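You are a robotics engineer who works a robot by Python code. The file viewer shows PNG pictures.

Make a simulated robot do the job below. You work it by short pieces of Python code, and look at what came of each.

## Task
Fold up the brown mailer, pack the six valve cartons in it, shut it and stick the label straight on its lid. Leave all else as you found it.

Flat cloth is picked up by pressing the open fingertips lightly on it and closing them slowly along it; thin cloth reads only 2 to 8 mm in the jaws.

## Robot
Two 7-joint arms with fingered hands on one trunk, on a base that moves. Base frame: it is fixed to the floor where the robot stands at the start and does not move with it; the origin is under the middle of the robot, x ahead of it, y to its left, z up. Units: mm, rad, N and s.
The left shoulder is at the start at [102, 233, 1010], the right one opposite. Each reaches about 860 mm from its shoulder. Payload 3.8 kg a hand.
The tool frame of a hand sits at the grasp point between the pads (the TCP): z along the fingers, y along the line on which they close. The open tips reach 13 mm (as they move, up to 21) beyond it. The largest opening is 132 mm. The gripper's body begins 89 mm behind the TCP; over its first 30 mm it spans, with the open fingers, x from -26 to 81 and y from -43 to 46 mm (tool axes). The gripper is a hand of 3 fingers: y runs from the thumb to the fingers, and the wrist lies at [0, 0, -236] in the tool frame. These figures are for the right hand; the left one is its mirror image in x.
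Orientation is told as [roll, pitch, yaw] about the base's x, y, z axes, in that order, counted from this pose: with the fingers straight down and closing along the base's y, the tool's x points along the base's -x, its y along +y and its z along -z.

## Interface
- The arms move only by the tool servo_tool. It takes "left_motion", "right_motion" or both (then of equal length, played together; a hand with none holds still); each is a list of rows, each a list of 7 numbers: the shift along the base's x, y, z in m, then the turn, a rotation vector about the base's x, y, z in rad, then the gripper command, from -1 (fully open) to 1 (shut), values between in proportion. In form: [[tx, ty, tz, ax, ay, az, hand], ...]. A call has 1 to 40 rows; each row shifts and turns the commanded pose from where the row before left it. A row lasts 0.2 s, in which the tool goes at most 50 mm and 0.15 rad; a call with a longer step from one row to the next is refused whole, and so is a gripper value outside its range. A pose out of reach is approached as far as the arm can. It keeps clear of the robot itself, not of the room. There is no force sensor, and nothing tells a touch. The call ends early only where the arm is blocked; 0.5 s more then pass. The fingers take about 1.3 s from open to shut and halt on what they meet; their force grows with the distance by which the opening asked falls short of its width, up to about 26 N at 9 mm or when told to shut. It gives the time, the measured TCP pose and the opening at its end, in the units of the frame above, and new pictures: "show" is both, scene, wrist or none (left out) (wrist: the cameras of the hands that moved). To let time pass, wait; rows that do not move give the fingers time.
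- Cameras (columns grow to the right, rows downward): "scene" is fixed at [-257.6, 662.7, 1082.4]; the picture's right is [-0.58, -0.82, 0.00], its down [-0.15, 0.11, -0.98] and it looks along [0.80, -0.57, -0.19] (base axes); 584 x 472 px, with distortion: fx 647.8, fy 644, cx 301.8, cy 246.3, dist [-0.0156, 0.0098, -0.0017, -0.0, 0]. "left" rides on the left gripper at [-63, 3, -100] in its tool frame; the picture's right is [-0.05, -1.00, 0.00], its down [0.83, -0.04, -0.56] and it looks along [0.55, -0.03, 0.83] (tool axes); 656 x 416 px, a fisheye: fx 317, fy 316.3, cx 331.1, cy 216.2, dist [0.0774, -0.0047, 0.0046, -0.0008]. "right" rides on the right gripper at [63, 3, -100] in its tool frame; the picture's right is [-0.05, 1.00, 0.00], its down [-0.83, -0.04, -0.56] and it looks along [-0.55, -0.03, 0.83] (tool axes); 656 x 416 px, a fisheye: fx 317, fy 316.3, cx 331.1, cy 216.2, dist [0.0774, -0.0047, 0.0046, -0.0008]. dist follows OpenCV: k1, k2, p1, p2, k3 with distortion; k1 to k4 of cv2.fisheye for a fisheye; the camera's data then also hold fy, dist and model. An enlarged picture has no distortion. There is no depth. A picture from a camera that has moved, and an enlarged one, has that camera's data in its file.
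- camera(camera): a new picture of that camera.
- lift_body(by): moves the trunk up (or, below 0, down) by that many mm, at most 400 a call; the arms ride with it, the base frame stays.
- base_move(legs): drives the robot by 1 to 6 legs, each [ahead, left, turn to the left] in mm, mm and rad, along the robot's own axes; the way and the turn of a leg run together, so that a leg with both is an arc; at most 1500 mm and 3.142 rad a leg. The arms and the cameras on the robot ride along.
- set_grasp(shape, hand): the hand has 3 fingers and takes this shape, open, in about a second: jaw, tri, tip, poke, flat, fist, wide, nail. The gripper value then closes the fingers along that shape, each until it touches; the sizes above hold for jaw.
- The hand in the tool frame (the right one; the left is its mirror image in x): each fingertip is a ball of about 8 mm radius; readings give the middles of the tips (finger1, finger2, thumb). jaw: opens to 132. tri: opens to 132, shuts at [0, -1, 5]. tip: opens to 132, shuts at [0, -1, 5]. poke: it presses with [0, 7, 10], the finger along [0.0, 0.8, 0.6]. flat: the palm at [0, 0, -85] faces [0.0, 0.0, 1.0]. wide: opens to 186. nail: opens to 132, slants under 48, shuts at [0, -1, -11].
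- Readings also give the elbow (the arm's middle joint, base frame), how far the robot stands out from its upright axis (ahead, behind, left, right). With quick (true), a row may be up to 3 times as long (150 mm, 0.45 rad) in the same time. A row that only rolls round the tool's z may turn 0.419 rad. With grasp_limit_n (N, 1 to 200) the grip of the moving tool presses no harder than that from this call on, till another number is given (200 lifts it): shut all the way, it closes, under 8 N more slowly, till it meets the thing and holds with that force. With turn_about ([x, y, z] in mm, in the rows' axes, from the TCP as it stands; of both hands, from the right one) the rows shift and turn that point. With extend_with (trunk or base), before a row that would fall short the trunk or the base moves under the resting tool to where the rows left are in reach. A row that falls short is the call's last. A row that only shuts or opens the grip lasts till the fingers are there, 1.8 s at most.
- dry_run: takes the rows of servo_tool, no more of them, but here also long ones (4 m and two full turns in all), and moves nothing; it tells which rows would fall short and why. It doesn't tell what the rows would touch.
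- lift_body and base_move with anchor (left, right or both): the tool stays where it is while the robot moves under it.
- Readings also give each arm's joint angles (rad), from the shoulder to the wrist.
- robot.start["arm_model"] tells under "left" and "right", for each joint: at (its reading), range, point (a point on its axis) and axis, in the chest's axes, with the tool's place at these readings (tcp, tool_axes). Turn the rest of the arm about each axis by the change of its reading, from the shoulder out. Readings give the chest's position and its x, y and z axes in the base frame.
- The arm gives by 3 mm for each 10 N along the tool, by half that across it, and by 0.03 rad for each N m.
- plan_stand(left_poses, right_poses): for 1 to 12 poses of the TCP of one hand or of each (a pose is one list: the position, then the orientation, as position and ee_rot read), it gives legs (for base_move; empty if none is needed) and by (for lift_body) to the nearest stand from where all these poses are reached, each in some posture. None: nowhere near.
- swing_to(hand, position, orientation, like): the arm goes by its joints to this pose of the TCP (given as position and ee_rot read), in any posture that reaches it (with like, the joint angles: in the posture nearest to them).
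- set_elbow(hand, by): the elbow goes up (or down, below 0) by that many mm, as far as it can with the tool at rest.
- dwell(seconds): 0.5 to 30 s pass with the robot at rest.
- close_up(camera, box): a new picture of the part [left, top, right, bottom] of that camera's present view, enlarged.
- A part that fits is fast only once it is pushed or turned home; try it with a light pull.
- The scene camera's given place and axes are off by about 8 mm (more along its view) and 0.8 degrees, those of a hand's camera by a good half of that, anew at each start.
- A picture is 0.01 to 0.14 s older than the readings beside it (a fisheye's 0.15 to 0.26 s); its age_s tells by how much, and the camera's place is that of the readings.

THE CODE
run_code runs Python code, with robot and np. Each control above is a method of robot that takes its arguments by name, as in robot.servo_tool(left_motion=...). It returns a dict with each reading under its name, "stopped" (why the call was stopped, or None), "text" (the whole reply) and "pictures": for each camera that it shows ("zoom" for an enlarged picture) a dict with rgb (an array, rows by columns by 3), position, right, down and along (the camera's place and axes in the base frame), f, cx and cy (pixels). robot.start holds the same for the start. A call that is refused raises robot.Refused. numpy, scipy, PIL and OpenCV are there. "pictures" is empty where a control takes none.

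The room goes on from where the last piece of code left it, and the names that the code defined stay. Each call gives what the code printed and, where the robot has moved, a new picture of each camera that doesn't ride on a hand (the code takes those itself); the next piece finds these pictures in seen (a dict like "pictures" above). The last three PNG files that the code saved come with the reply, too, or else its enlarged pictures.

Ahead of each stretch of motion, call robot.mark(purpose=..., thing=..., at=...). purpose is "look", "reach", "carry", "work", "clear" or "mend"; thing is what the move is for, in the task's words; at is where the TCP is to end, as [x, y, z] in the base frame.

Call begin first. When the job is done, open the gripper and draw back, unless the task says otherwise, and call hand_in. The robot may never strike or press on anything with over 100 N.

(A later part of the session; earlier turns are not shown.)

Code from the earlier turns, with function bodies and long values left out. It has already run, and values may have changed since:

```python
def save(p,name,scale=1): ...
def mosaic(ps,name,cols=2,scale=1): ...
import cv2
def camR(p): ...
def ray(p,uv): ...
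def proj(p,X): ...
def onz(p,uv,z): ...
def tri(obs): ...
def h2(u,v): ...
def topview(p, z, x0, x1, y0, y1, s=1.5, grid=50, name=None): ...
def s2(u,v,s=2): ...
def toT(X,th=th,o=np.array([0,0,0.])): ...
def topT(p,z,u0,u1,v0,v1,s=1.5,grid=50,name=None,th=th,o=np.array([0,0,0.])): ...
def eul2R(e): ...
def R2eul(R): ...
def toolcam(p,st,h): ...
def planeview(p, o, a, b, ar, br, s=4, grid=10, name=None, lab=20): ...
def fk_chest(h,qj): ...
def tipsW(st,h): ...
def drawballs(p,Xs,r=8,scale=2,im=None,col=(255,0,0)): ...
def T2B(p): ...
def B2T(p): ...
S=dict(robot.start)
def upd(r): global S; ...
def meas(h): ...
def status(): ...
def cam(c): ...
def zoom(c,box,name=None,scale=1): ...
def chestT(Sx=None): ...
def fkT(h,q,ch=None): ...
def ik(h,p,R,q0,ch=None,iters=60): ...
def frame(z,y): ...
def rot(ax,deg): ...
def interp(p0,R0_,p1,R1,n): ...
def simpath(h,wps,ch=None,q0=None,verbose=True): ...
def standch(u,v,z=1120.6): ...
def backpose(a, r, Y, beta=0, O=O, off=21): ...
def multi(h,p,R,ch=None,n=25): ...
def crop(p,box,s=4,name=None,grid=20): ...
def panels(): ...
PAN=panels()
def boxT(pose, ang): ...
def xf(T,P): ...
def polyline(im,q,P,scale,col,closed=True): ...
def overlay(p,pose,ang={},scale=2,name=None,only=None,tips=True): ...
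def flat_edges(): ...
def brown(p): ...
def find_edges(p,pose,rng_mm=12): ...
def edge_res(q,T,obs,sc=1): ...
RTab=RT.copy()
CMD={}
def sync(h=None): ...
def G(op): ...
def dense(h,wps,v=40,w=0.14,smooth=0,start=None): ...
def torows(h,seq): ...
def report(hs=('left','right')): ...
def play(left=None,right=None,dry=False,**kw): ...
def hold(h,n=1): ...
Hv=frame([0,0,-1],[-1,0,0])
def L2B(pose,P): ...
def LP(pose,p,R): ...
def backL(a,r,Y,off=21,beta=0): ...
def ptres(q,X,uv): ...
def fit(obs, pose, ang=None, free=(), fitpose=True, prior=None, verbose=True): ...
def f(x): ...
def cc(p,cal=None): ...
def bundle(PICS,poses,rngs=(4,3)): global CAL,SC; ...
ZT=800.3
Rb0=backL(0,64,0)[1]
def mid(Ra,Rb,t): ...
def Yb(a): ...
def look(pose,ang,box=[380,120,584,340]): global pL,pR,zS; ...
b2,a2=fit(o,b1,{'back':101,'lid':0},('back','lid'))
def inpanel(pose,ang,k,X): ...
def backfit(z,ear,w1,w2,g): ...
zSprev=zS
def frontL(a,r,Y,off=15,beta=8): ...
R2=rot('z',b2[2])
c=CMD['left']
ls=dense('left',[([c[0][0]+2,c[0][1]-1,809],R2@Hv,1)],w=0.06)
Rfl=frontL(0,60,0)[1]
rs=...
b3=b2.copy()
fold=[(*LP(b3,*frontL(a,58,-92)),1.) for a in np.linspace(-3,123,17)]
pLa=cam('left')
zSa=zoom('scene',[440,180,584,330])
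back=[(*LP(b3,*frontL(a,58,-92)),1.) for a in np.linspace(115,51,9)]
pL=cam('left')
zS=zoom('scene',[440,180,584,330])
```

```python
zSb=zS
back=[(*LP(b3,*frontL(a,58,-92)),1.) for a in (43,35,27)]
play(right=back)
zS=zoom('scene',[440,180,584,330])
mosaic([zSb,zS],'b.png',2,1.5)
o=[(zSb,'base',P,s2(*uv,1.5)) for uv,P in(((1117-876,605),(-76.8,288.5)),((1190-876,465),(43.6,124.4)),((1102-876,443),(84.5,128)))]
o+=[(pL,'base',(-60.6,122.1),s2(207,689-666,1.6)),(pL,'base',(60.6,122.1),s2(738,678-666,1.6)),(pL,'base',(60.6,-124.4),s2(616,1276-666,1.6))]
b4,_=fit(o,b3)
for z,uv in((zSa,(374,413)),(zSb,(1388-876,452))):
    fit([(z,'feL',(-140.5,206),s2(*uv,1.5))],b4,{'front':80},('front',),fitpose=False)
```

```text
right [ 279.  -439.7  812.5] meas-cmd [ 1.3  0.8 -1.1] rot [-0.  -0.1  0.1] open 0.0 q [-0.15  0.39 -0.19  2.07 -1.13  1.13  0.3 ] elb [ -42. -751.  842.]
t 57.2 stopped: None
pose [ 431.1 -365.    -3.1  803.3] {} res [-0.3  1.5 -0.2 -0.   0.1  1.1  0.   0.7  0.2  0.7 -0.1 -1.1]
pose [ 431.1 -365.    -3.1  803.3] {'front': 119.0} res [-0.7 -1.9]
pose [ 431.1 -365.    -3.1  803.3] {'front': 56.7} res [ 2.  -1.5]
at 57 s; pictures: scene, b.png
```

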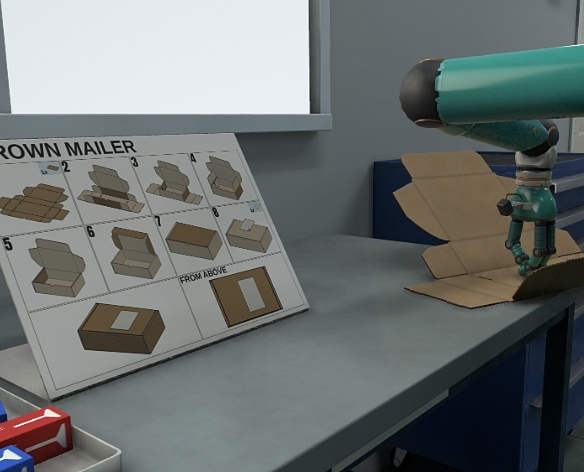

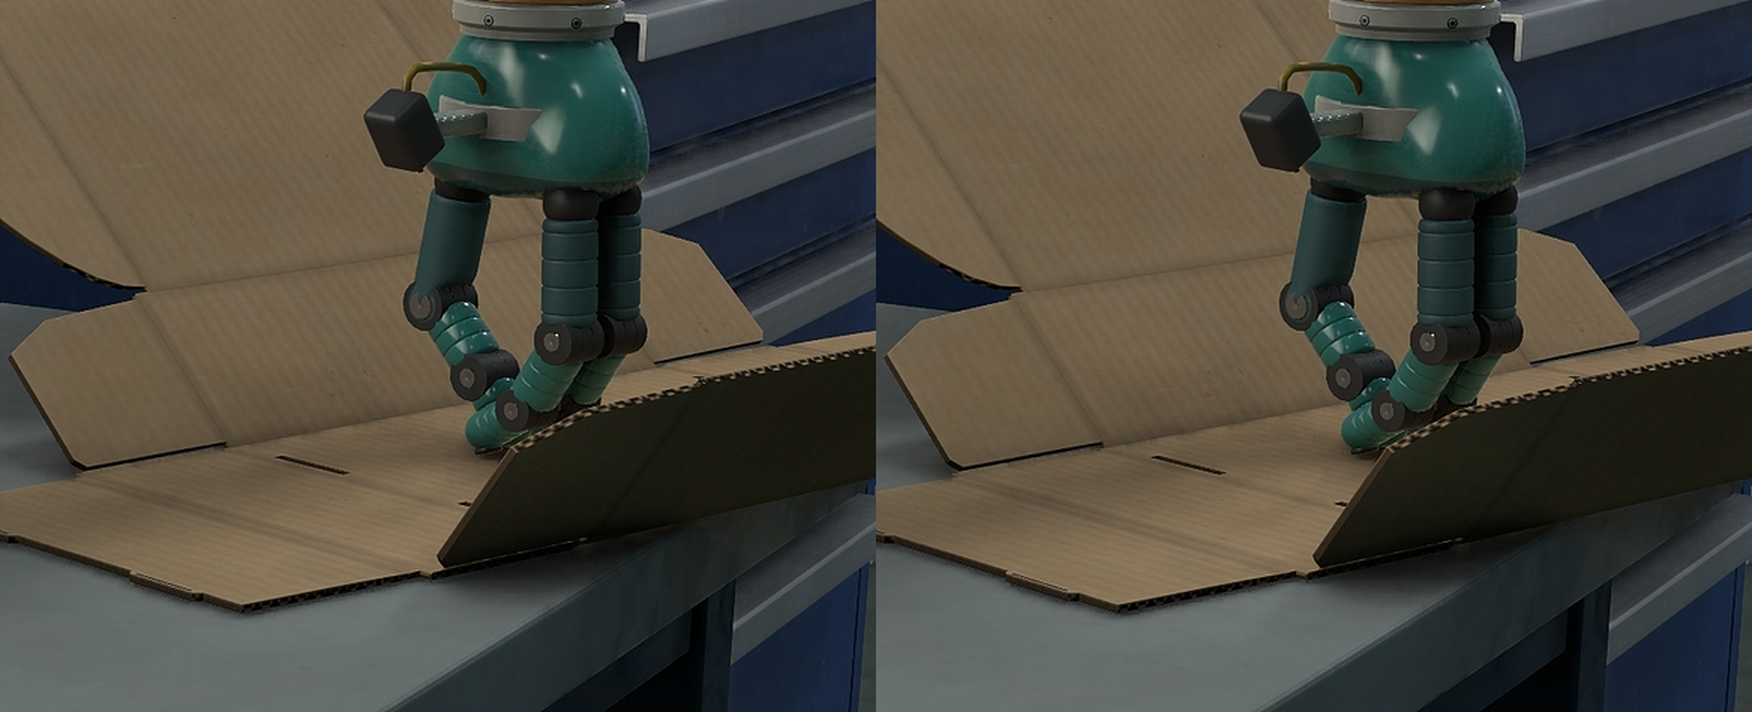

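```python
def spheres(h,op=0):
    s=[(12,2,4,7),(-12,2,4,7),(0,-1,2,8),(12,17.5,-15.5,8),(-12,17.5,-15.5,8),(0,-17,-17,9),(12,32,-44,9),(-12,32,-44,9),(0,-40,-41,10.5),(12,25,-86,10),(-12,25,-86,10),(0,-30,-86,12),(0,18,-108,28),(0,-15,-108,28),(0,0,-155,33),(0,0,-200,38),(0,0,-236,42),(63,3,-108,20)]
    s=np.array(s,float)
    if h=='left': s[:,0]*=-1
    return s
def touch(h,R,P,n,gap=0):
    # TCP so that the shut fingertips touch the plane (point P, normal n toward the hand) at P
    s=spheres(h);c=s[:,:3]@R.T;cl=c@n-s[:,3];k=np.argmin(cl[:3])
    p=np.asarray(P,float)+n*gap-(c[k]-n*s[k,3])
    tm=c[:3].mean(0);p+=(c[k]-tm)-n*((c[k]-tm)@n)
    return p,(cl[3:]-cl[k]).min()
def frontP(a,r,Y):
    Ra=rot('y',a);n=Ra@[0,0,-1];return np.array([-82.5,Y,0])+Ra@[-1,0,0]*r+n*0.0,n
R4=rot('z',b4[2])
Rend=frame([0.15,0.66,-0.74],[0.5,-0.5,0.5]);Rst=frontL(50,58,0)[1]
def frontW(a):
    t=np.clip((a-50)/(150-50),0,1);R=mid(Rst,Rend,t);P,n=frontP(a,58,-75);p,cl=touch('right',R,P,n);return p,R,cl
print([(a,round(frontW(a)[2])) for a in range(50,171,20)])
# calibrate the offset on the last stroke: contact plane offset at 119 deg
P,n=frontP(119,58,-75);Tl=boxT(b4,{})['base'];tp=(tipsW(pLa['S'],'right')-Tl[:3,3])@Tl[:3,:3];print('tip clearance at 119',(tp-P)@n-7)
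c=CMD['left'];pH=L2B(b4,[33,0,0])
ls=dense('left',[([c[0][0]+3,c[0][1]-4,822],None,1,14),([pH[0]-2,pH[1]+2,822],R4@Hv,1,25),([pH[0]-2,pH[1],807],None,1,8)])
rs=dense('right',[(*LP(b4,*frontW(48)[:2]),1,10)])
n0=max(len(ls)-len(rs),0)
st=dense('right',[(*LP(b4,*frontW(a)[:2]),1) for a in np.linspace(55,154,12)],start=rs[-1])
rs=hold('right',n0)+rs+st
play(left=ls,right=rs,dry=True)
```

```text
[(50, 2), (70, 3), (90, 4), (110, 5), (130, 6), (150, 6), (170, 12)]
tip clearance at 119 [23.93   1.237 13.354]
27 rows; dry: right hand would fall short: row 14, 15, 16, 17, 18, 19, 20, 21, 22, 23, 24, 25, 26, 27 (row 14: joint 4 at its end (1 is at the shoulder); short by 4.0 mm and 0.07 rad; another posture of the arm reaches the last pose; with extend_with the robot looks for a place from which the rows are in reach)
left fingertips at the last pose, as now bent (base frame): [[465.0, -356.0, 805.0], [464.0, -380.0, 805.0], [465.0, -368.0, 806.0]]
right fingertips at the last pose, as now bent (base frame): [[393.0, -430.0, 848.0], [390.0, -448.0, 833.0], [390.0, -440.0, 843.0]]
at 57 s; pictures: scene
```

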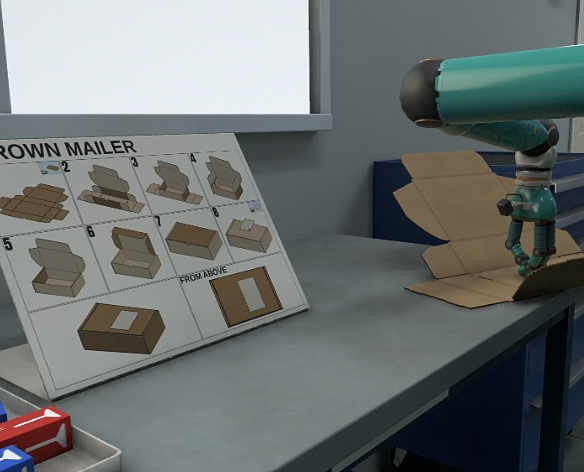

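```python
K=[(50,Rst),(100,frontL(100,58,0,beta=10)[1]),(155,frame([-0.08,0.84,-0.53],[0.8,0.1,0.55]))]
def keyR(K,a):
    if a<=K[0][0]: return K[0][1]
    for (a0,Ra),(a1,Rb_) in zip(K[:-1],K[1:]):
        if a<=a1: return mid(Ra,Rb_,(a-a0)/(a1-a0))
    return K[-1][1]
def frontW(a):
    R=keyR(K,a);P,n=frontP(a,58,-75);p,cl=touch('right',R,P,n,1.0);return p,R,cl
print([(a,round(frontW(a)[2])) for a in range(50,181,15)])
rs=dense('right',[(*LP(b4,*frontW(48)[:2]),1,10)])
n0=max(len(ls)-len(rs),0)
st=dense('right',[(*LP(b4,*frontW(a)[:2]),1) for a in np.linspace(55,153,14)],start=rs[-1])
rs=hold('right',n0)+rs+st
play(left=ls,right=rs,dry=True)
```

```text
[(50, 2), (65, 2), (80, 2), (95, 2), (110, 3), (125, 5), (140, 6), (155, 8), (170, 13)]
19 rows; dry: every row is in reach
left fingertips at the last pose, as now bent (base frame): [[465.0, -356.0, 805.0], [464.0, -380.0, 805.0], [465.0, -368.0, 806.0]]
right fingertips at the last pose, as now bent (base frame): [[383.0, -432.0, 854.0], [396.0, -443.0, 837.0], [388.0, -440.0, 846.0]]
at 57 s; pictures: scene
```

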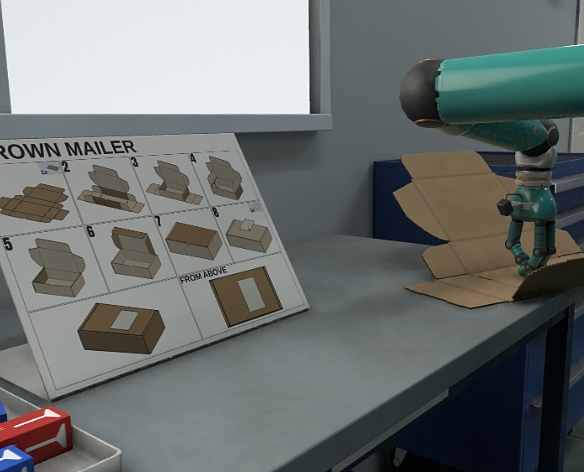

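```python
robot.mark(purpose='work',thing='front wall of the brown mailer',at=rs[-1][0].tolist())
play(left=ls,right=rs)
pLa=cam('left');zSa=zoom('scene',[440,180,584,330])
back=dense('right',[(*LP(b4,*frontW(a)[:2]),1) for a in np.linspace(145,66,11)])
play(right=back)
pL=cam('left');zS=zoom('scene',[440,180,584,330]);pR=cam('right')
mosaic([overlay(zSa,b4,{'back':45,'front':153},scale=1.5),overlay(zS,b4,{'back':45,'front':80},scale=1.5)],'b.png',2)
mosaic([overlay(pLa,b4,{'back':45,'front':153}),overlay(pL,b4,{'back':45,'front':80})],'a.png',1,0.8)
```

```text
left [ 463.6 -367.6  813.5] meas-cmd [ 1.6 -0.8  6.5] rot [-0.1 -0.8  0.2] open 0.1 q [ 1.79  0.71 -1.47  1.87 -1.68  1.37  1.5 ] elb [ 429.  -78. 1115.]
right [ 381.2 -436.5  855. ] meas-cmd [-5.7  4.4  7.1] rot [0.9 0.  0. ] open 0.0 q [ 1.34  1.37 -1.45  2.29 -0.98  0.28  3.03] elb [ 296. -897. 1098.]
t 61.6 stopped: None
right [ 304.1 -437.2  845.7] meas-cmd [ 1.4 -0.7 -1.4] rot [ 0.  -0.2 -0. ] open 0.0 q [-0.03  0.72 -0.38  2.21 -0.97  0.72  1.  ] elb [  16. -842.  876.]
t 64.5 stopped: None
at 64 s; pictures: scene, b.png, a.png
```

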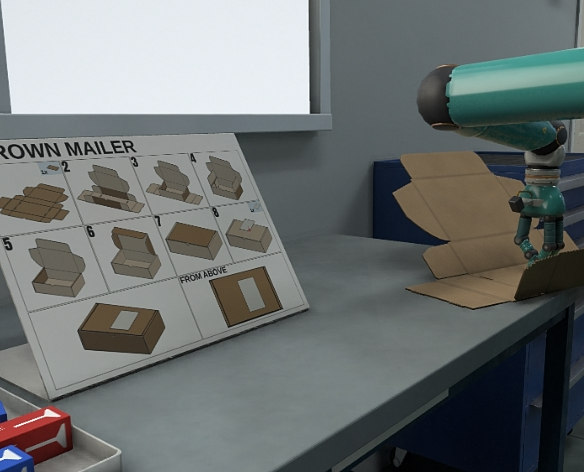

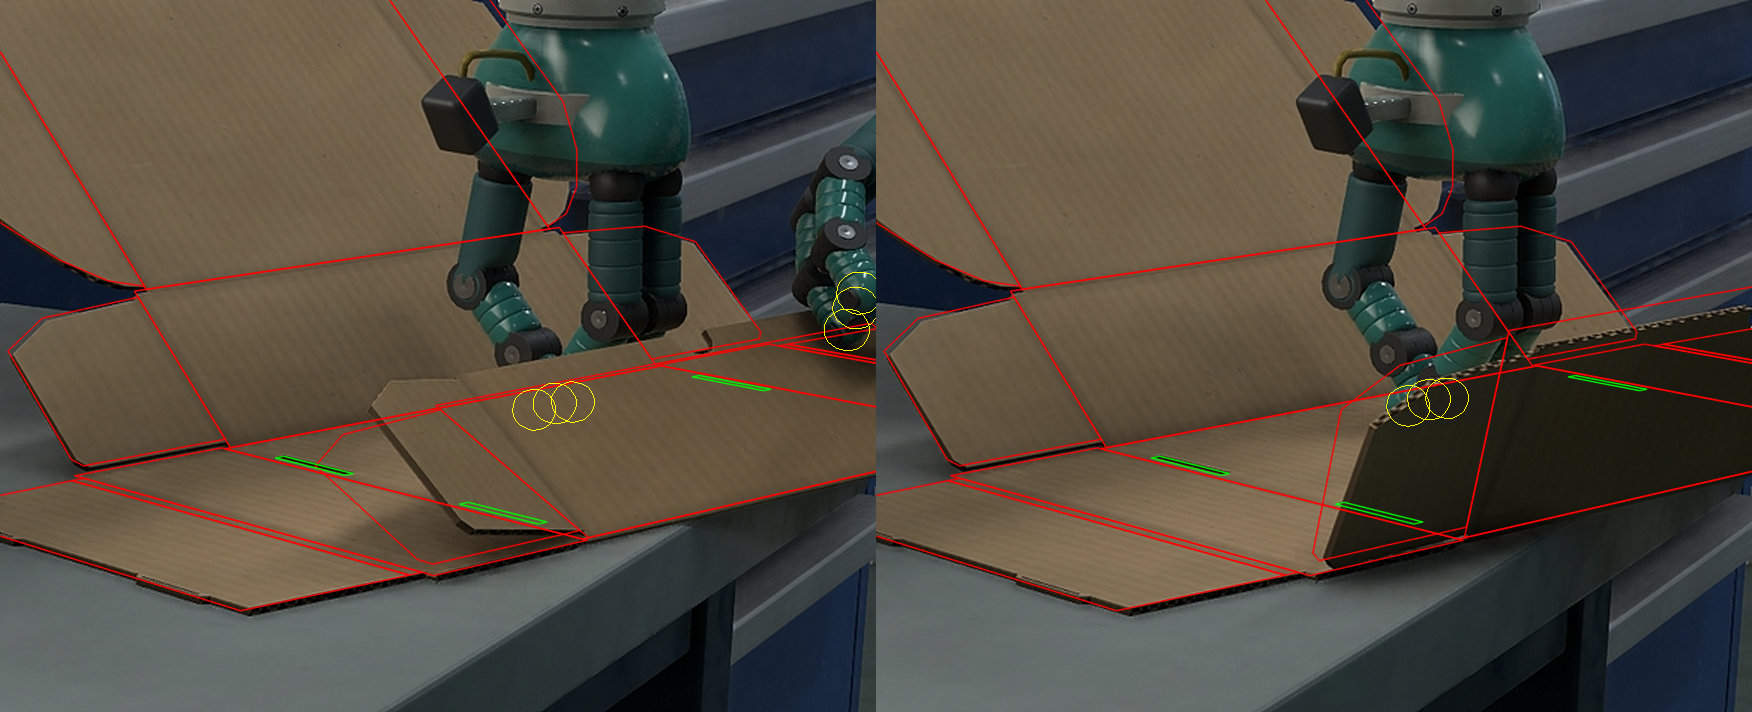

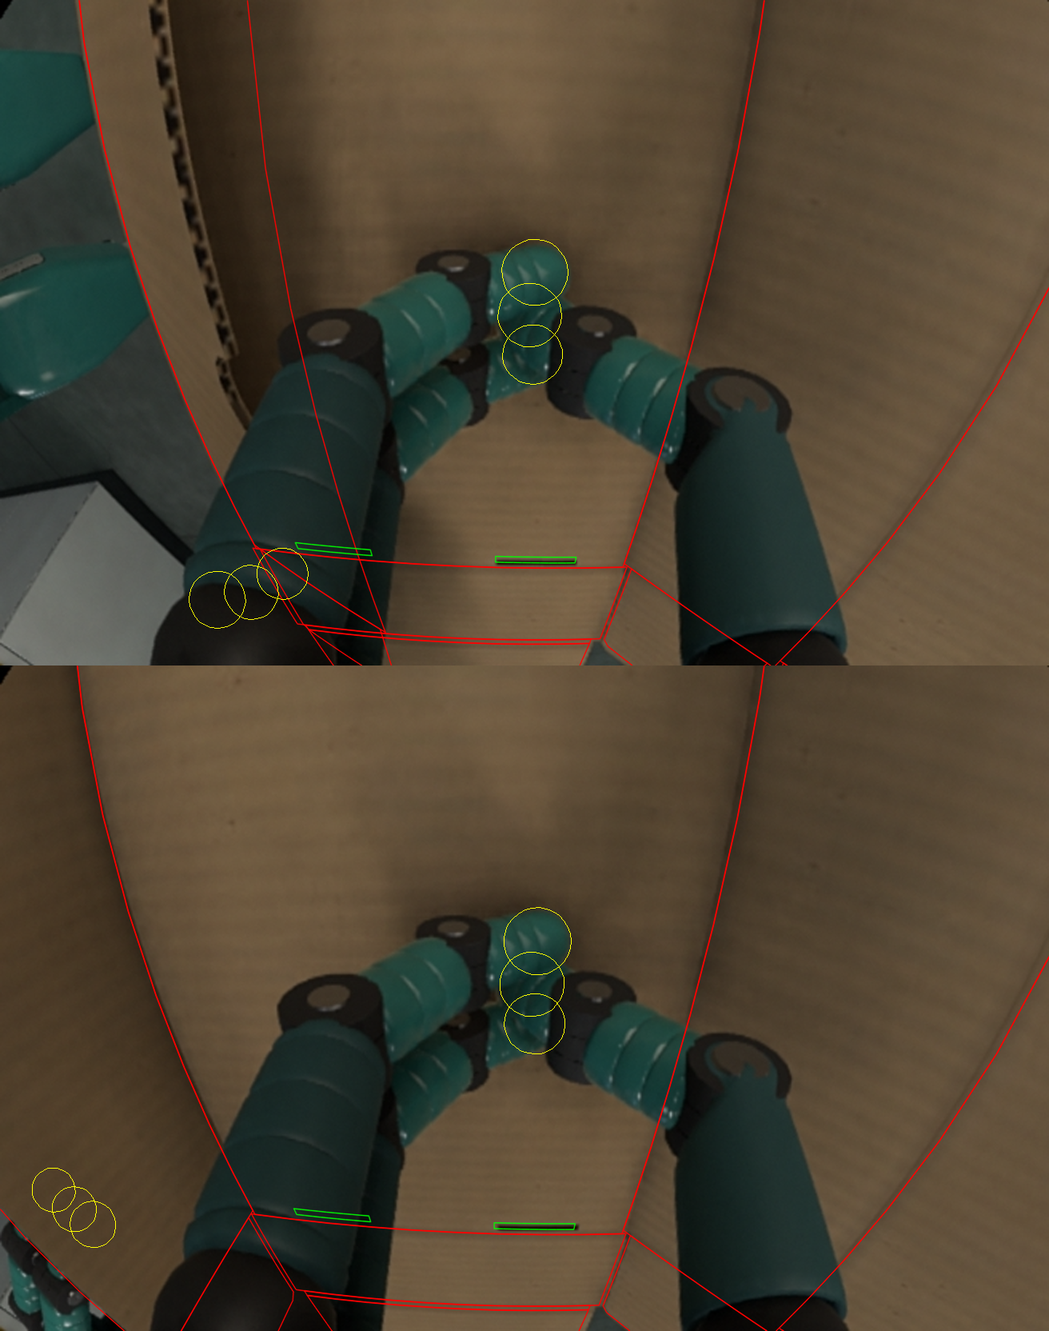

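```python
fit([(zSa,'front',(-158,128),s2(464,373,1.5)),(zSa,'feL',(-140.5,206),s2(372,408,1.5)),(zSa,'feL',(-90,206),s2(458,520,1.5))],b4,{'front':140,'feL':0},('front','feL'),fitpose=False)
fit([(zS,'feL',(-140.5,206),s2(1369-876,428,1.5))],b4,{'front':70},('front',),fitpose=False)
for Sx,a in((pLa['S'],141),(S,69)):
    P,n=frontP(a,58,-75);tp=(tipsW(Sx,'right')-Tl[:3,3])@Tl[:3,:3];print('tip clearance',(tp-P)@n-7)
mosaic([zSa,zS],'b.png',2,1.5)
overlay(pR,b4,{'back':45,'front':69},scale=1.8,name='a.png');
```

```text
pose [ 431.1 -365.    -3.1  803.3] {'front': 139.3, 'feL': -13.9} res [-1.4 -1.5 -1.2 -2.4 -0.7 -0.1]
pose [ 431.1 -365.    -3.1  803.3] {'front': 67.6} res [ 0.5 -0.6]
tip clearance [18.583 -2.069  9.242]
tip clearance [26.062  3.137 15.234]
at 64 s; pictures: b.png, a.png
```

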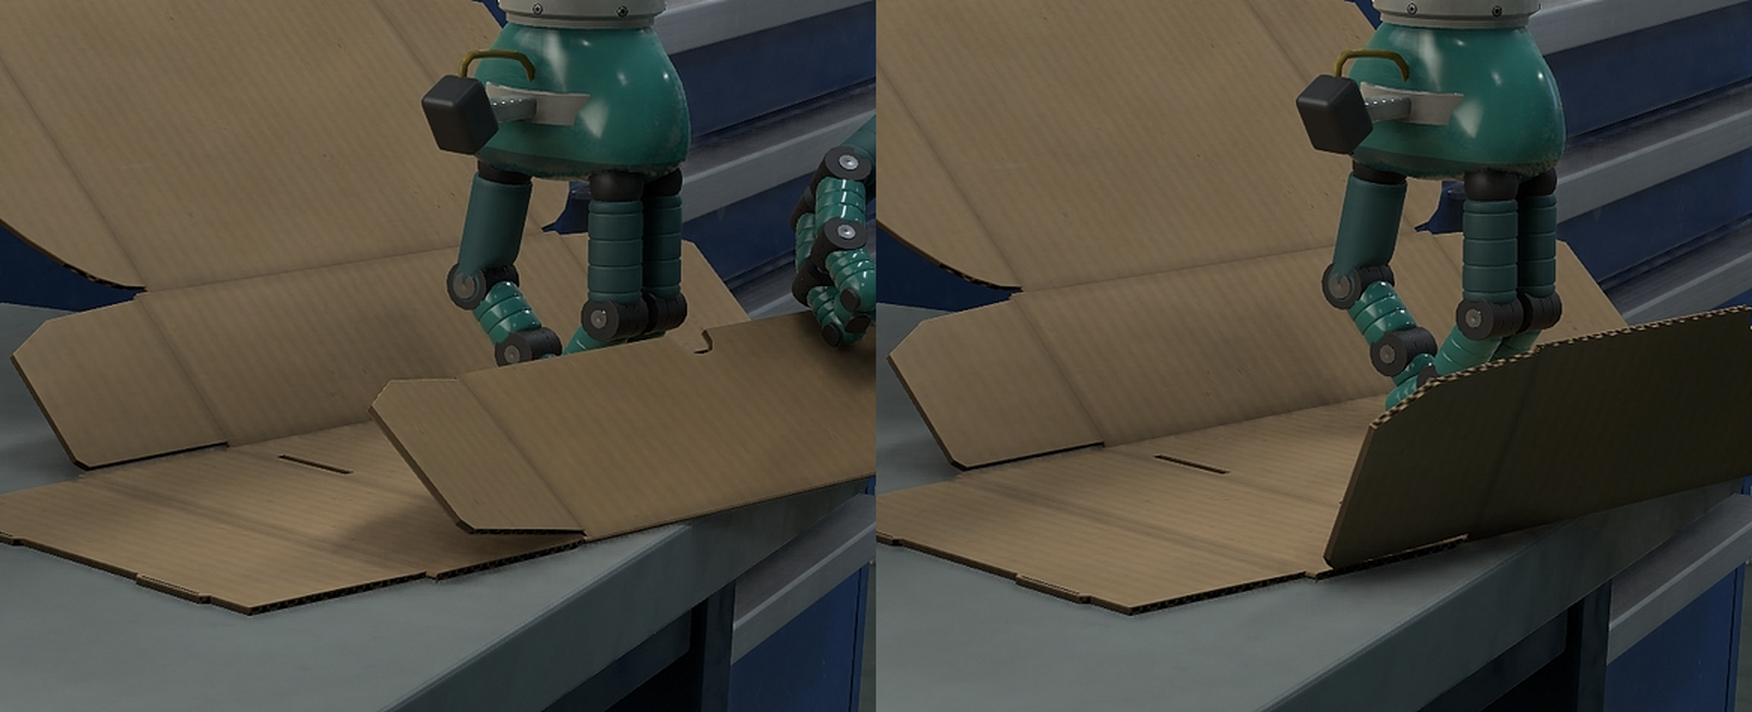

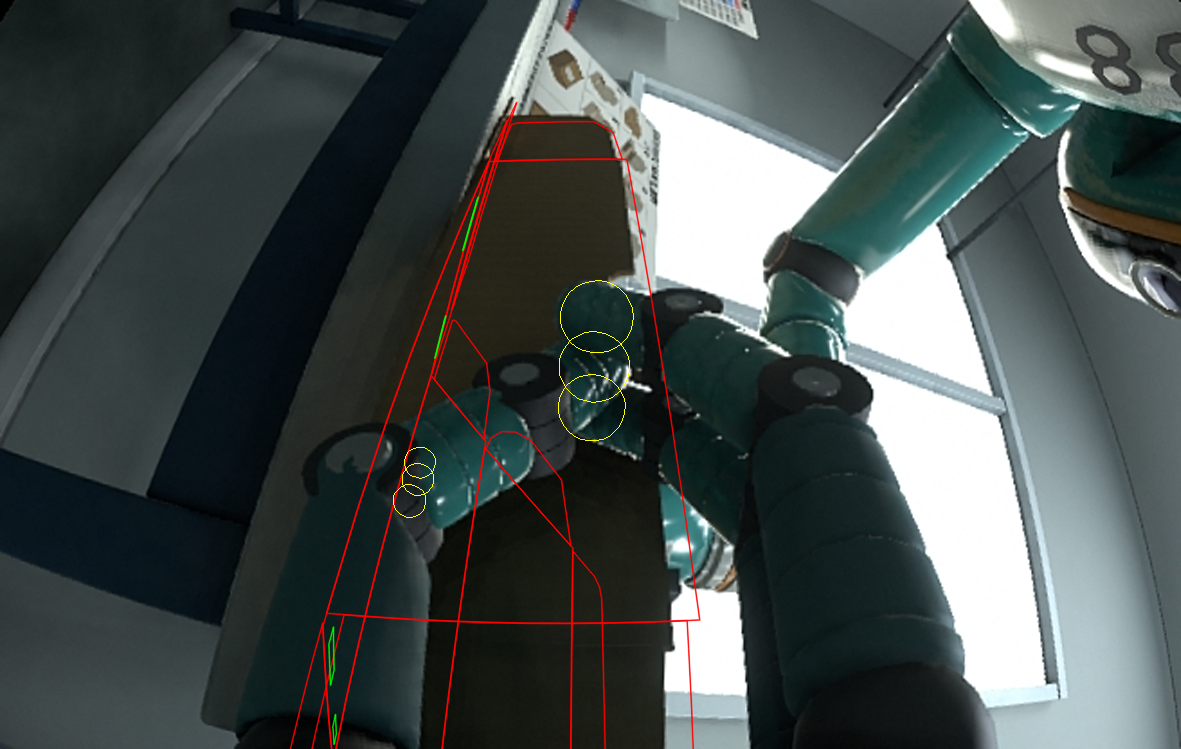

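```python
K=[(50,Rst),(100,frontL(100,58,0,beta=10)[1]),(140,frontL(122,58,0,beta=22)[1])]
print([(a,round(frontW(a)[2])) for a in range(60,141,15)])
st=dense('right',[(*LP(b4,*frontW(a)[:2]),1) for a in np.linspace(74,138,9)])
robot.mark(purpose='work',thing='front wall of the brown mailer',at=st[-1][0].tolist())
play(right=st)
zSa=zoom('scene',[440,180,584,330])
upd(robot.dwell(seconds=20));report()
back=dense('right',[(*LP(b4,*frontW(a)[:2]),1) for a in np.linspace(130,58,10)])
play(right=back)
zS=zoom('scene',[440,180,584,330])
mosaic([overlay(zSa,b4,{'back':45,'front':135},scale=1.5),overlay(zS,b4,{'back':45,'front':67.6},scale=1.5)],'b.png',2)
```

```text
[(60, 2), (75, 2), (90, 2), (105, 3), (120, 7), (135, 10)]
right [ 373.  -439.4  856.2] meas-cmd [-0.5  0.7  0.5] rot [ 0.2  0.1 -0.2] open 0.0 q [ 0.47  1.22 -0.86  2.38 -0.83 -0.02  2.09] elb [ 171. -918.  979.]
t 66.7 stopped: None
left [ 464.5 -367.7  814.9] meas-cmd [ 2.5 -0.9  7.9] rot [ 0.  -0.6  0.3] open 0.1 q [ 1.79  0.71 -1.47  1.87 -1.68  1.37  1.5 ] elb [ 425.  -78. 1113.]
right [ 373.2 -439.7  856.4] meas-cmd [-0.3  0.4  0.7] rot [ 0.3  0.1 -0.3] open 0.0 q [ 0.47  1.22 -0.86  2.38 -0.83 -0.02  2.09] elb [ 171. -918.  979.]
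t 86.7 stopped: None
right [ 296.  -436.7  840. ] meas-cmd [-1.  -0.5 -0.8] rot [-0.1 -0.  -0.1] open 0.0 q [-0.05  0.67 -0.35  2.19 -1.    0.8   0.86] elb [   2. -827.  869.]
t 89.0 stopped: None
at 89 s; pictures: scene, b.png
```

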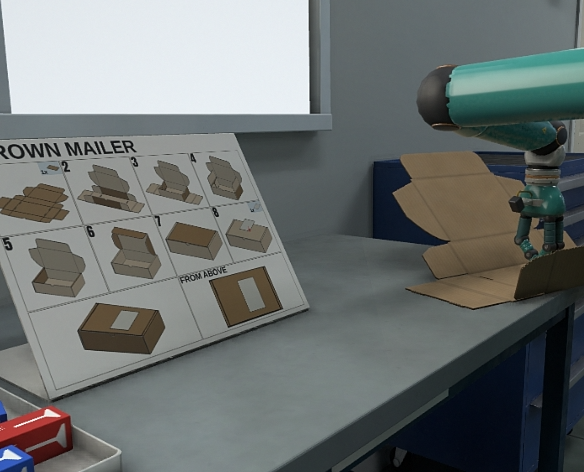

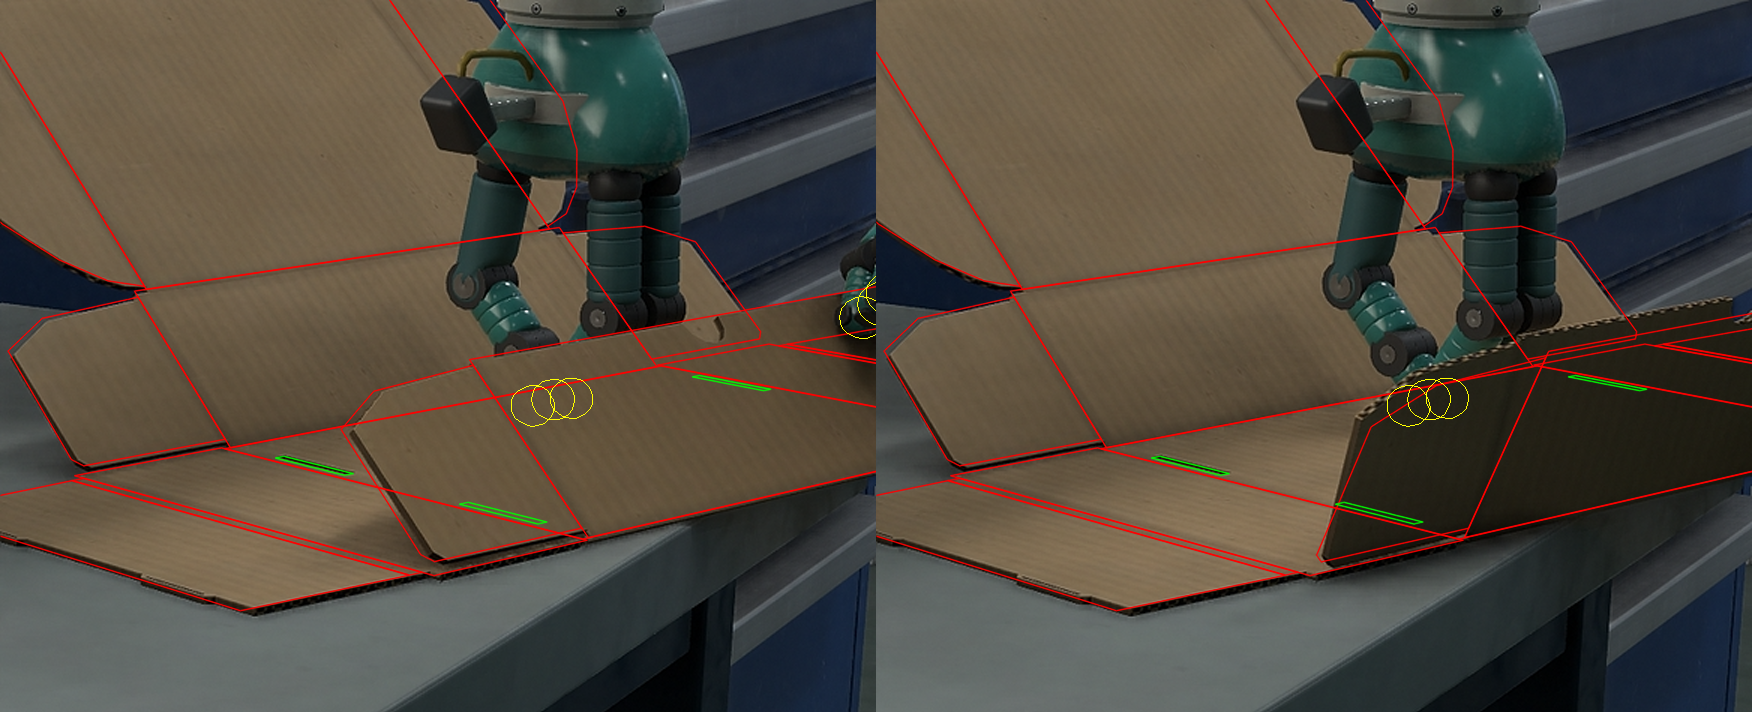

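```python
import time
fit([(zS,'feL',(-140.5,206),s2(1353-876,417,1.5))],b4,{'front':70},('front',),fitpose=False)
t0=time.time();upd(robot.dwell(seconds=8));print('wall time',time.time()-t0)
zS2=zoom('scene',[440,180,584,330])
mosaic([zS,zS2],'b.png',2,1.5)
```

```text
pose [ 431.1 -365.    -3.1  803.3] {'front': 74.6} res [ 0.3 -0.5]
wall time 7.860430717468262
at 97 s; pictures: scene, b.png
```

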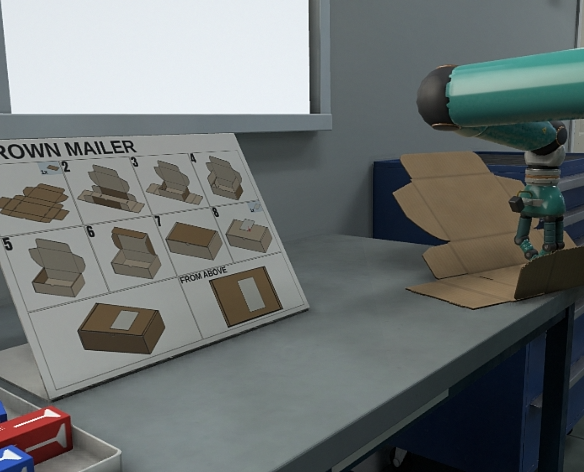

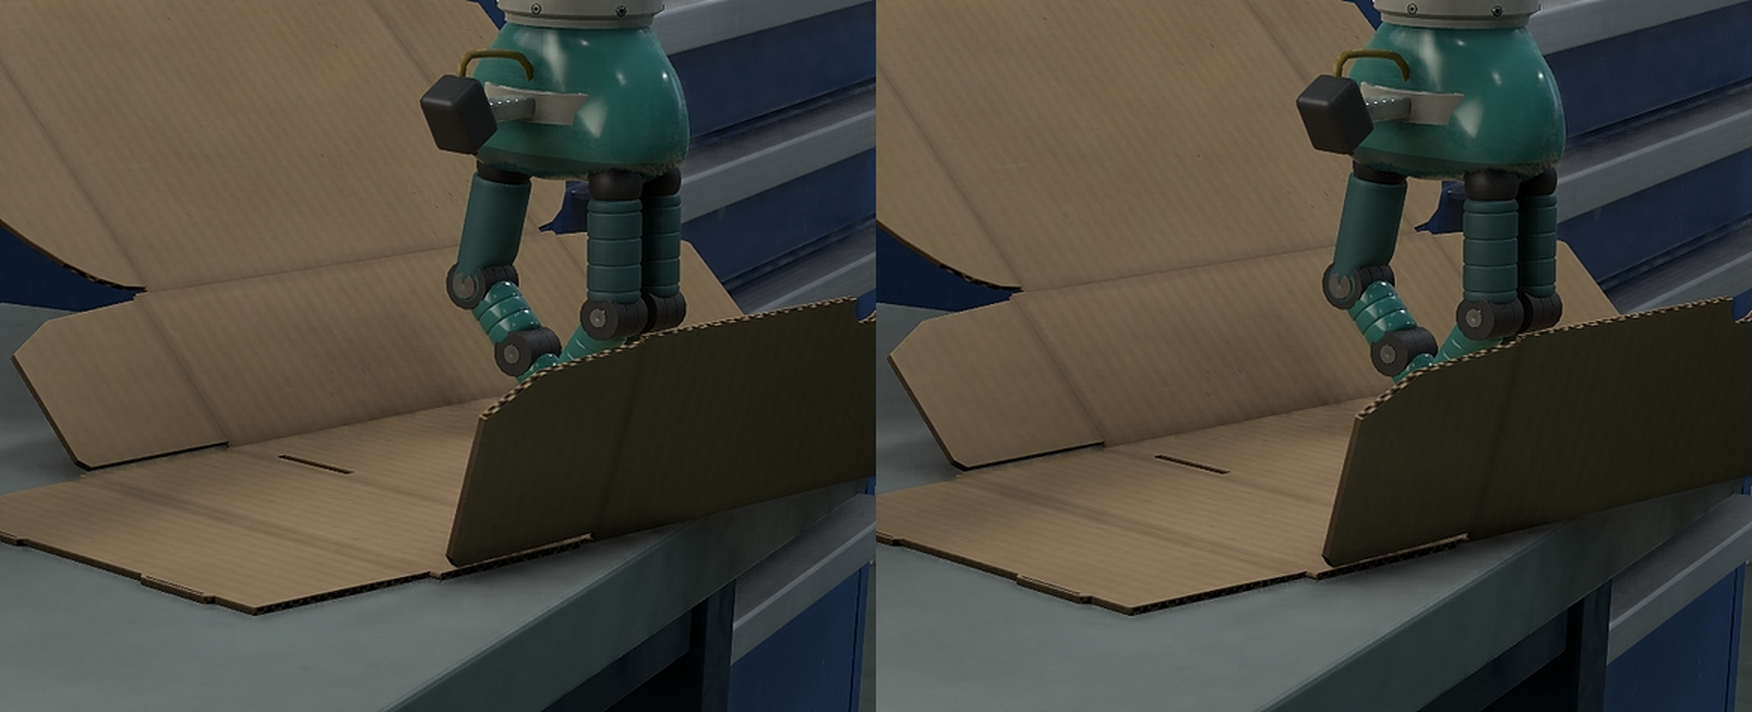

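```python
st=dense('right',[(*LP(b4,*frontW(a)[:2]),1) for a in np.linspace(66,140,10)])
play(right=st)
upd(robot.dwell(seconds=30));upd(robot.dwell(seconds=15));report()
zSa=zoom('scene',[440,180,584,330])
back=dense('right',[(*LP(b4,*frontW(a)[:2]),1) for a in np.linspace(132,66,9)])
play(right=back)
zS=zoom('scene',[440,180,584,330])
mosaic([overlay(zSa,b4,{'back':45,'front':137},scale=1.5),overlay(zS,b4,{'back':45,'front':80},scale=1.5)],'b.png',2)
```

```text
right [ 374.6 -439.4  855.8] meas-cmd [-0.8  0.8  1.2] rot [0.1 0.1 0. ] open 0.0 q [ 0.5   1.24 -0.9   2.39 -0.86 -0.05  2.15] elb [ 172. -921.  981.]
t 100.5 stopped: None
left [ 464.4 -367.8  814.9] meas-cmd [ 2.4 -1.   7.9] rot [ 0.  -0.6  0.1] open 0.1 q [ 1.79  0.71 -1.47  1.87 -1.68  1.37  1.5 ] elb [ 425.  -78. 1113.]
right [ 374.8 -439.3  855.6] meas-cmd [-0.6  0.9  1. ] rot [ 0.3  0.1 -0.1] open 0.0 q [ 0.5   1.24 -0.9   2.39 -0.86 -0.05  2.15] elb [ 175. -918.  981.]
t 145.5 stopped: None
right [ 303.  -437.4  844. ] meas-cmd [ 0.3 -0.9 -3.1] rot [ 0.1 -0.4  0. ] open 0.0 q [-0.04  0.69 -0.35  2.21 -1.01  0.76  1.03] elb [  12. -833.  870.]
t 148.5 stopped: None
at 148 s; pictures: scene, b.png
```

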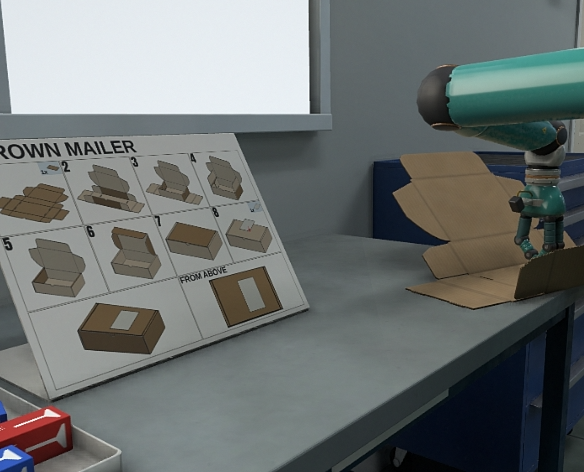

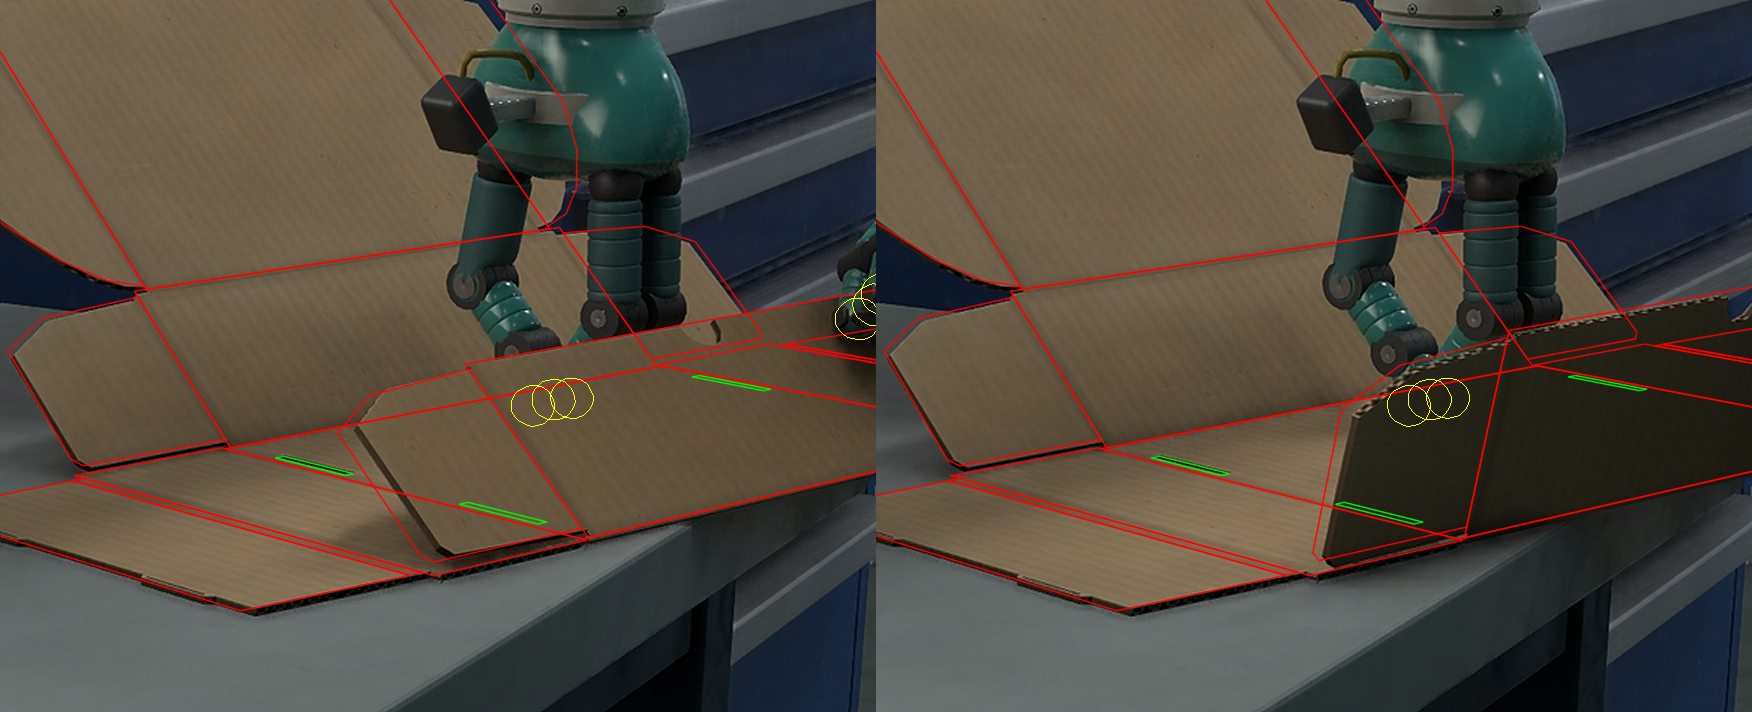

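```python
from matplotlib.path import Path as MPath
```

```text
Traceback (most recent call last):
  File "code55", line 2, in <module>
    from matplotlib.path import Path as MPath
ModuleNotFoundError: No module named 'matplotlib'
at 148 s; pictures: none, as the robot has not moved
```

```python
def polydist(poly,P):
    poly=np.array(poly,np.float32).reshape(-1,1,2)
    d2=np.array([max(0,-cv2.pointPolygonTest(poly,(float(p[0]),float(p[1])),True)) for p in P])
    return np.hypot(d2,P[:,2]+1.5)-1.5
SN=['tip1','tip2','tipT','dip1','dip2','dipT','pip1','pip2','pipT','mcp1','mcp2','mcpT','palmF','palmT','flange','wr1','wr2','cam']
def hand_sph(h,op=0):
    s=spheres(h).copy()
    if op>0 or op==-1:
        # shut(0) -> 40 -> 109 -> 132 key shapes (y,z of tip, dip, pip)
        ks=[0,3,40,109,132]
        F={'tip':([2,9,28,63,74],[4,4,4.5,4.5,5]),'dip':([17.5,23,38,66,70],[-15.5,-15,-16,-17,-17]),'pip':([32,36,43,59,61],[-44,-44,-45,-48,-48])}
        Tt={'tip':([-1,-10,-29,-64,-75],[2,3,3.5,3.5,4]),'dip':([-17,-25,-39,-66,-72],[-17,-16,-17,-18,-17]),'pip':([-40,-44,-51,-63,-63],[-41,-42,-44,-46,-46])}
        for i,k in enumerate(('tip','dip','pip')):
            for j in(0,1): s[3*i+j,1]=np.interp(op,ks,F[k][0]);s[3*i+j,2]=np.interp(op,ks,F[k][1])
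            s[3*i+2,1]=np.interp(op,ks,Tt[k][0]);s[3*i+2,2]=np.interp(op,ks,Tt[k][1])
    names=list(SN);ex=[]
    for j in range(3):
        for a,b,n in((j,3+j,1),(3+j,6+j,2),(6+j,9+j,3)):
            for k in range(n): ex.append(s[a]+(s[b]-s[a])*(k+1)/(n+1));names.append(SN[a]+'+')
    return np.r_[s,ex],names
def clear(h,p,R,pose,ang,op=0,skip=(),skiptips=True,top=2,local=True):
    if local: p,R=LP(pose,p,R)
    s,names=hand_sph(h,op);Cw=s[:,:3]@R.T+p;Ts=boxT(pose,ang);out=[]
    for k,v in PAN.items():
        if k in skip: continue
        d=polydist(v[3],(Cw-Ts[k][:3,3])@Ts[k][:3,:3])-s[:,3]
        if skiptips is True or (skiptips and k in skiptips): d[[i for i,n in enumerate(names) if n.startswith('tip')]]=999
        i=np.argmin(d);out.append((round(float(d[i])),k,names[i]))
    Tt=Cw@RTab;dx=np.maximum(266-Tt[:,0],0);dy=np.maximum(-599-Tt[:,1],0);dz=np.maximum(np.maximum(Cw[:,2]-ZT,ZT-35-Cw[:,2]),0)
    d=np.sqrt(dx**2+dy**2+dz**2)-s[:,3];i=np.argmin(d);out.append((round(float(d[i])),'table',names[i]))
    return sorted(out)[:top]
def panelPN(ang,k,xy):
    T=boxT([0,0,0,0],ang)[k];return xf(T,np.array([xy[0],xy[1],-1.5])),-T[:3,2]
ANG={'front':77,'back':45}
Kfe=[(0,frame([0.35,0.85,-0.4],[-0.1,0.4,0.9])),(70,frame([0.2,0.87,-0.45],[0,0.4,0.9])),(140,frame([-0.2,0.87,-0.45],[0,0.4,0.9]))]
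def earW(h,k,Kk,e,r=36,s=62,ang=None):
    a=dict(ang or ANG);a[k]=e;sx=-1 if k[0]=='f' else 1;sy=1 if k[2]=='L' else -1
    P,n=panelPN(a,k,(sx*(82.5+r),sy*(128+s)));R=keyR(Kk,e);return touch(h,R,P,n,0)[0],R
for e in(-8,0,30,60,90,115,136):
    p,R=earW('right','feR',Kfe,e);print(e,p.round(),clear('right',p,R,b4,dict(ANG,feR=max(e,0)),skiptips=('feR',),top=3))
rs=dense('right',[(*LP(b4,[-135,-130,48],mid(frontW(66)[1],Kfe[0][1],.5)),1,25),(*LP(b4,*earW('right','feR',Kfe,-10)),1,25)]+[(*LP(b4,*earW('right','feR',Kfe,e)),1) for e in np.linspace(2,136,13)])
play(right=rs,dry=True)
```

```text
-8 [-120. -190.   29.] [(9, 'feR', 'dip2'), (32, 'outR', 'tip2'), (39, 'topR', 'tip2')]
0 [-111. -193.   31.] [(1, 'feR', 'dip2'), (30, 'outR', 'tip2'), (33, 'inR', 'dipT+')]
30 [ -76. -194.   39.] [(3, 'feR', 'dip2'), (12, 'inR', 'pipT'), (21, 'topR', 'dipT+')]
60 [ -46. -174.   46.] [(6, 'feR', 'dip2'), (18, 'inR', 'pipT'), (22, 'topR', 'pipT')]
90 [ -30. -142.   50.] [(8, 'feR', 'dip1'), (22, 'outR', 'pipT'), (24, 'topR', 'pipT')]
115 [ -30. -118.   50.] [(9, 'feR', 'dip1'), (22, 'outR', 'pipT'), (34, 'base', 'dipT')]
136 [-37. -98.  48.] [(10, 'feR', 'dip1'), (20, 'outR', 'pipT'), (26, 'base', 'dipT+')]
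19 rows; dry: every row is in reach
right fingertips at the last pose, as now bent (base frame): [[377.0, -458.0, 851.0], [401.0, -457.0, 848.0], [390.0, -460.0, 850.0]]
at 148 s; pictures: scene
```

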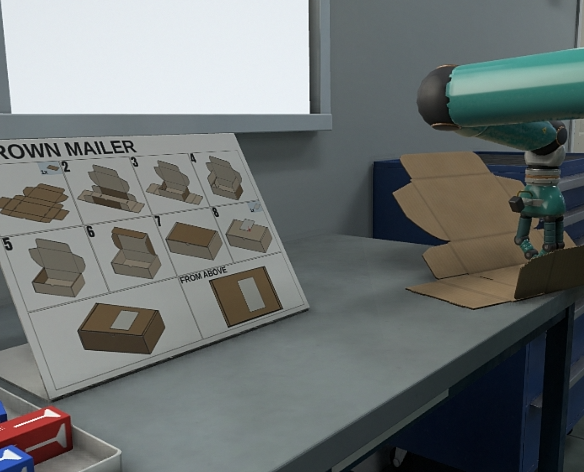

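```python
rs=dense('right',[(*LP(b4,[-135,-130,48],mid(frontW(66)[1],Kfe[0][1],.5)),1,25),(*LP(b4,*earW('right','feR',Kfe,-10)),1,25)]+[(*LP(b4,*earW('right','feR',Kfe,e)),1) for e in np.linspace(2,130,13)])
robot.mark(purpose='work',thing='front right ear of the brown mailer',at=rs[-1][0].tolist())
play(right=rs)
look(b4,dict(ANG,feR=130),[440,180,584,330])
```

```text
right [ 392.7 -466.3  850.9] meas-cmd [ 1.3  0.1 -1. ] rot [ 0.5 -0.3  0.2] open 0.0 q [ 0.66  1.15 -0.59  2.13 -1.13  0.84  2.07] elb [ 222. -903.  976.]
t 152.8 stopped: None
at 153 s; pictures: scene, a.png, b.png
```

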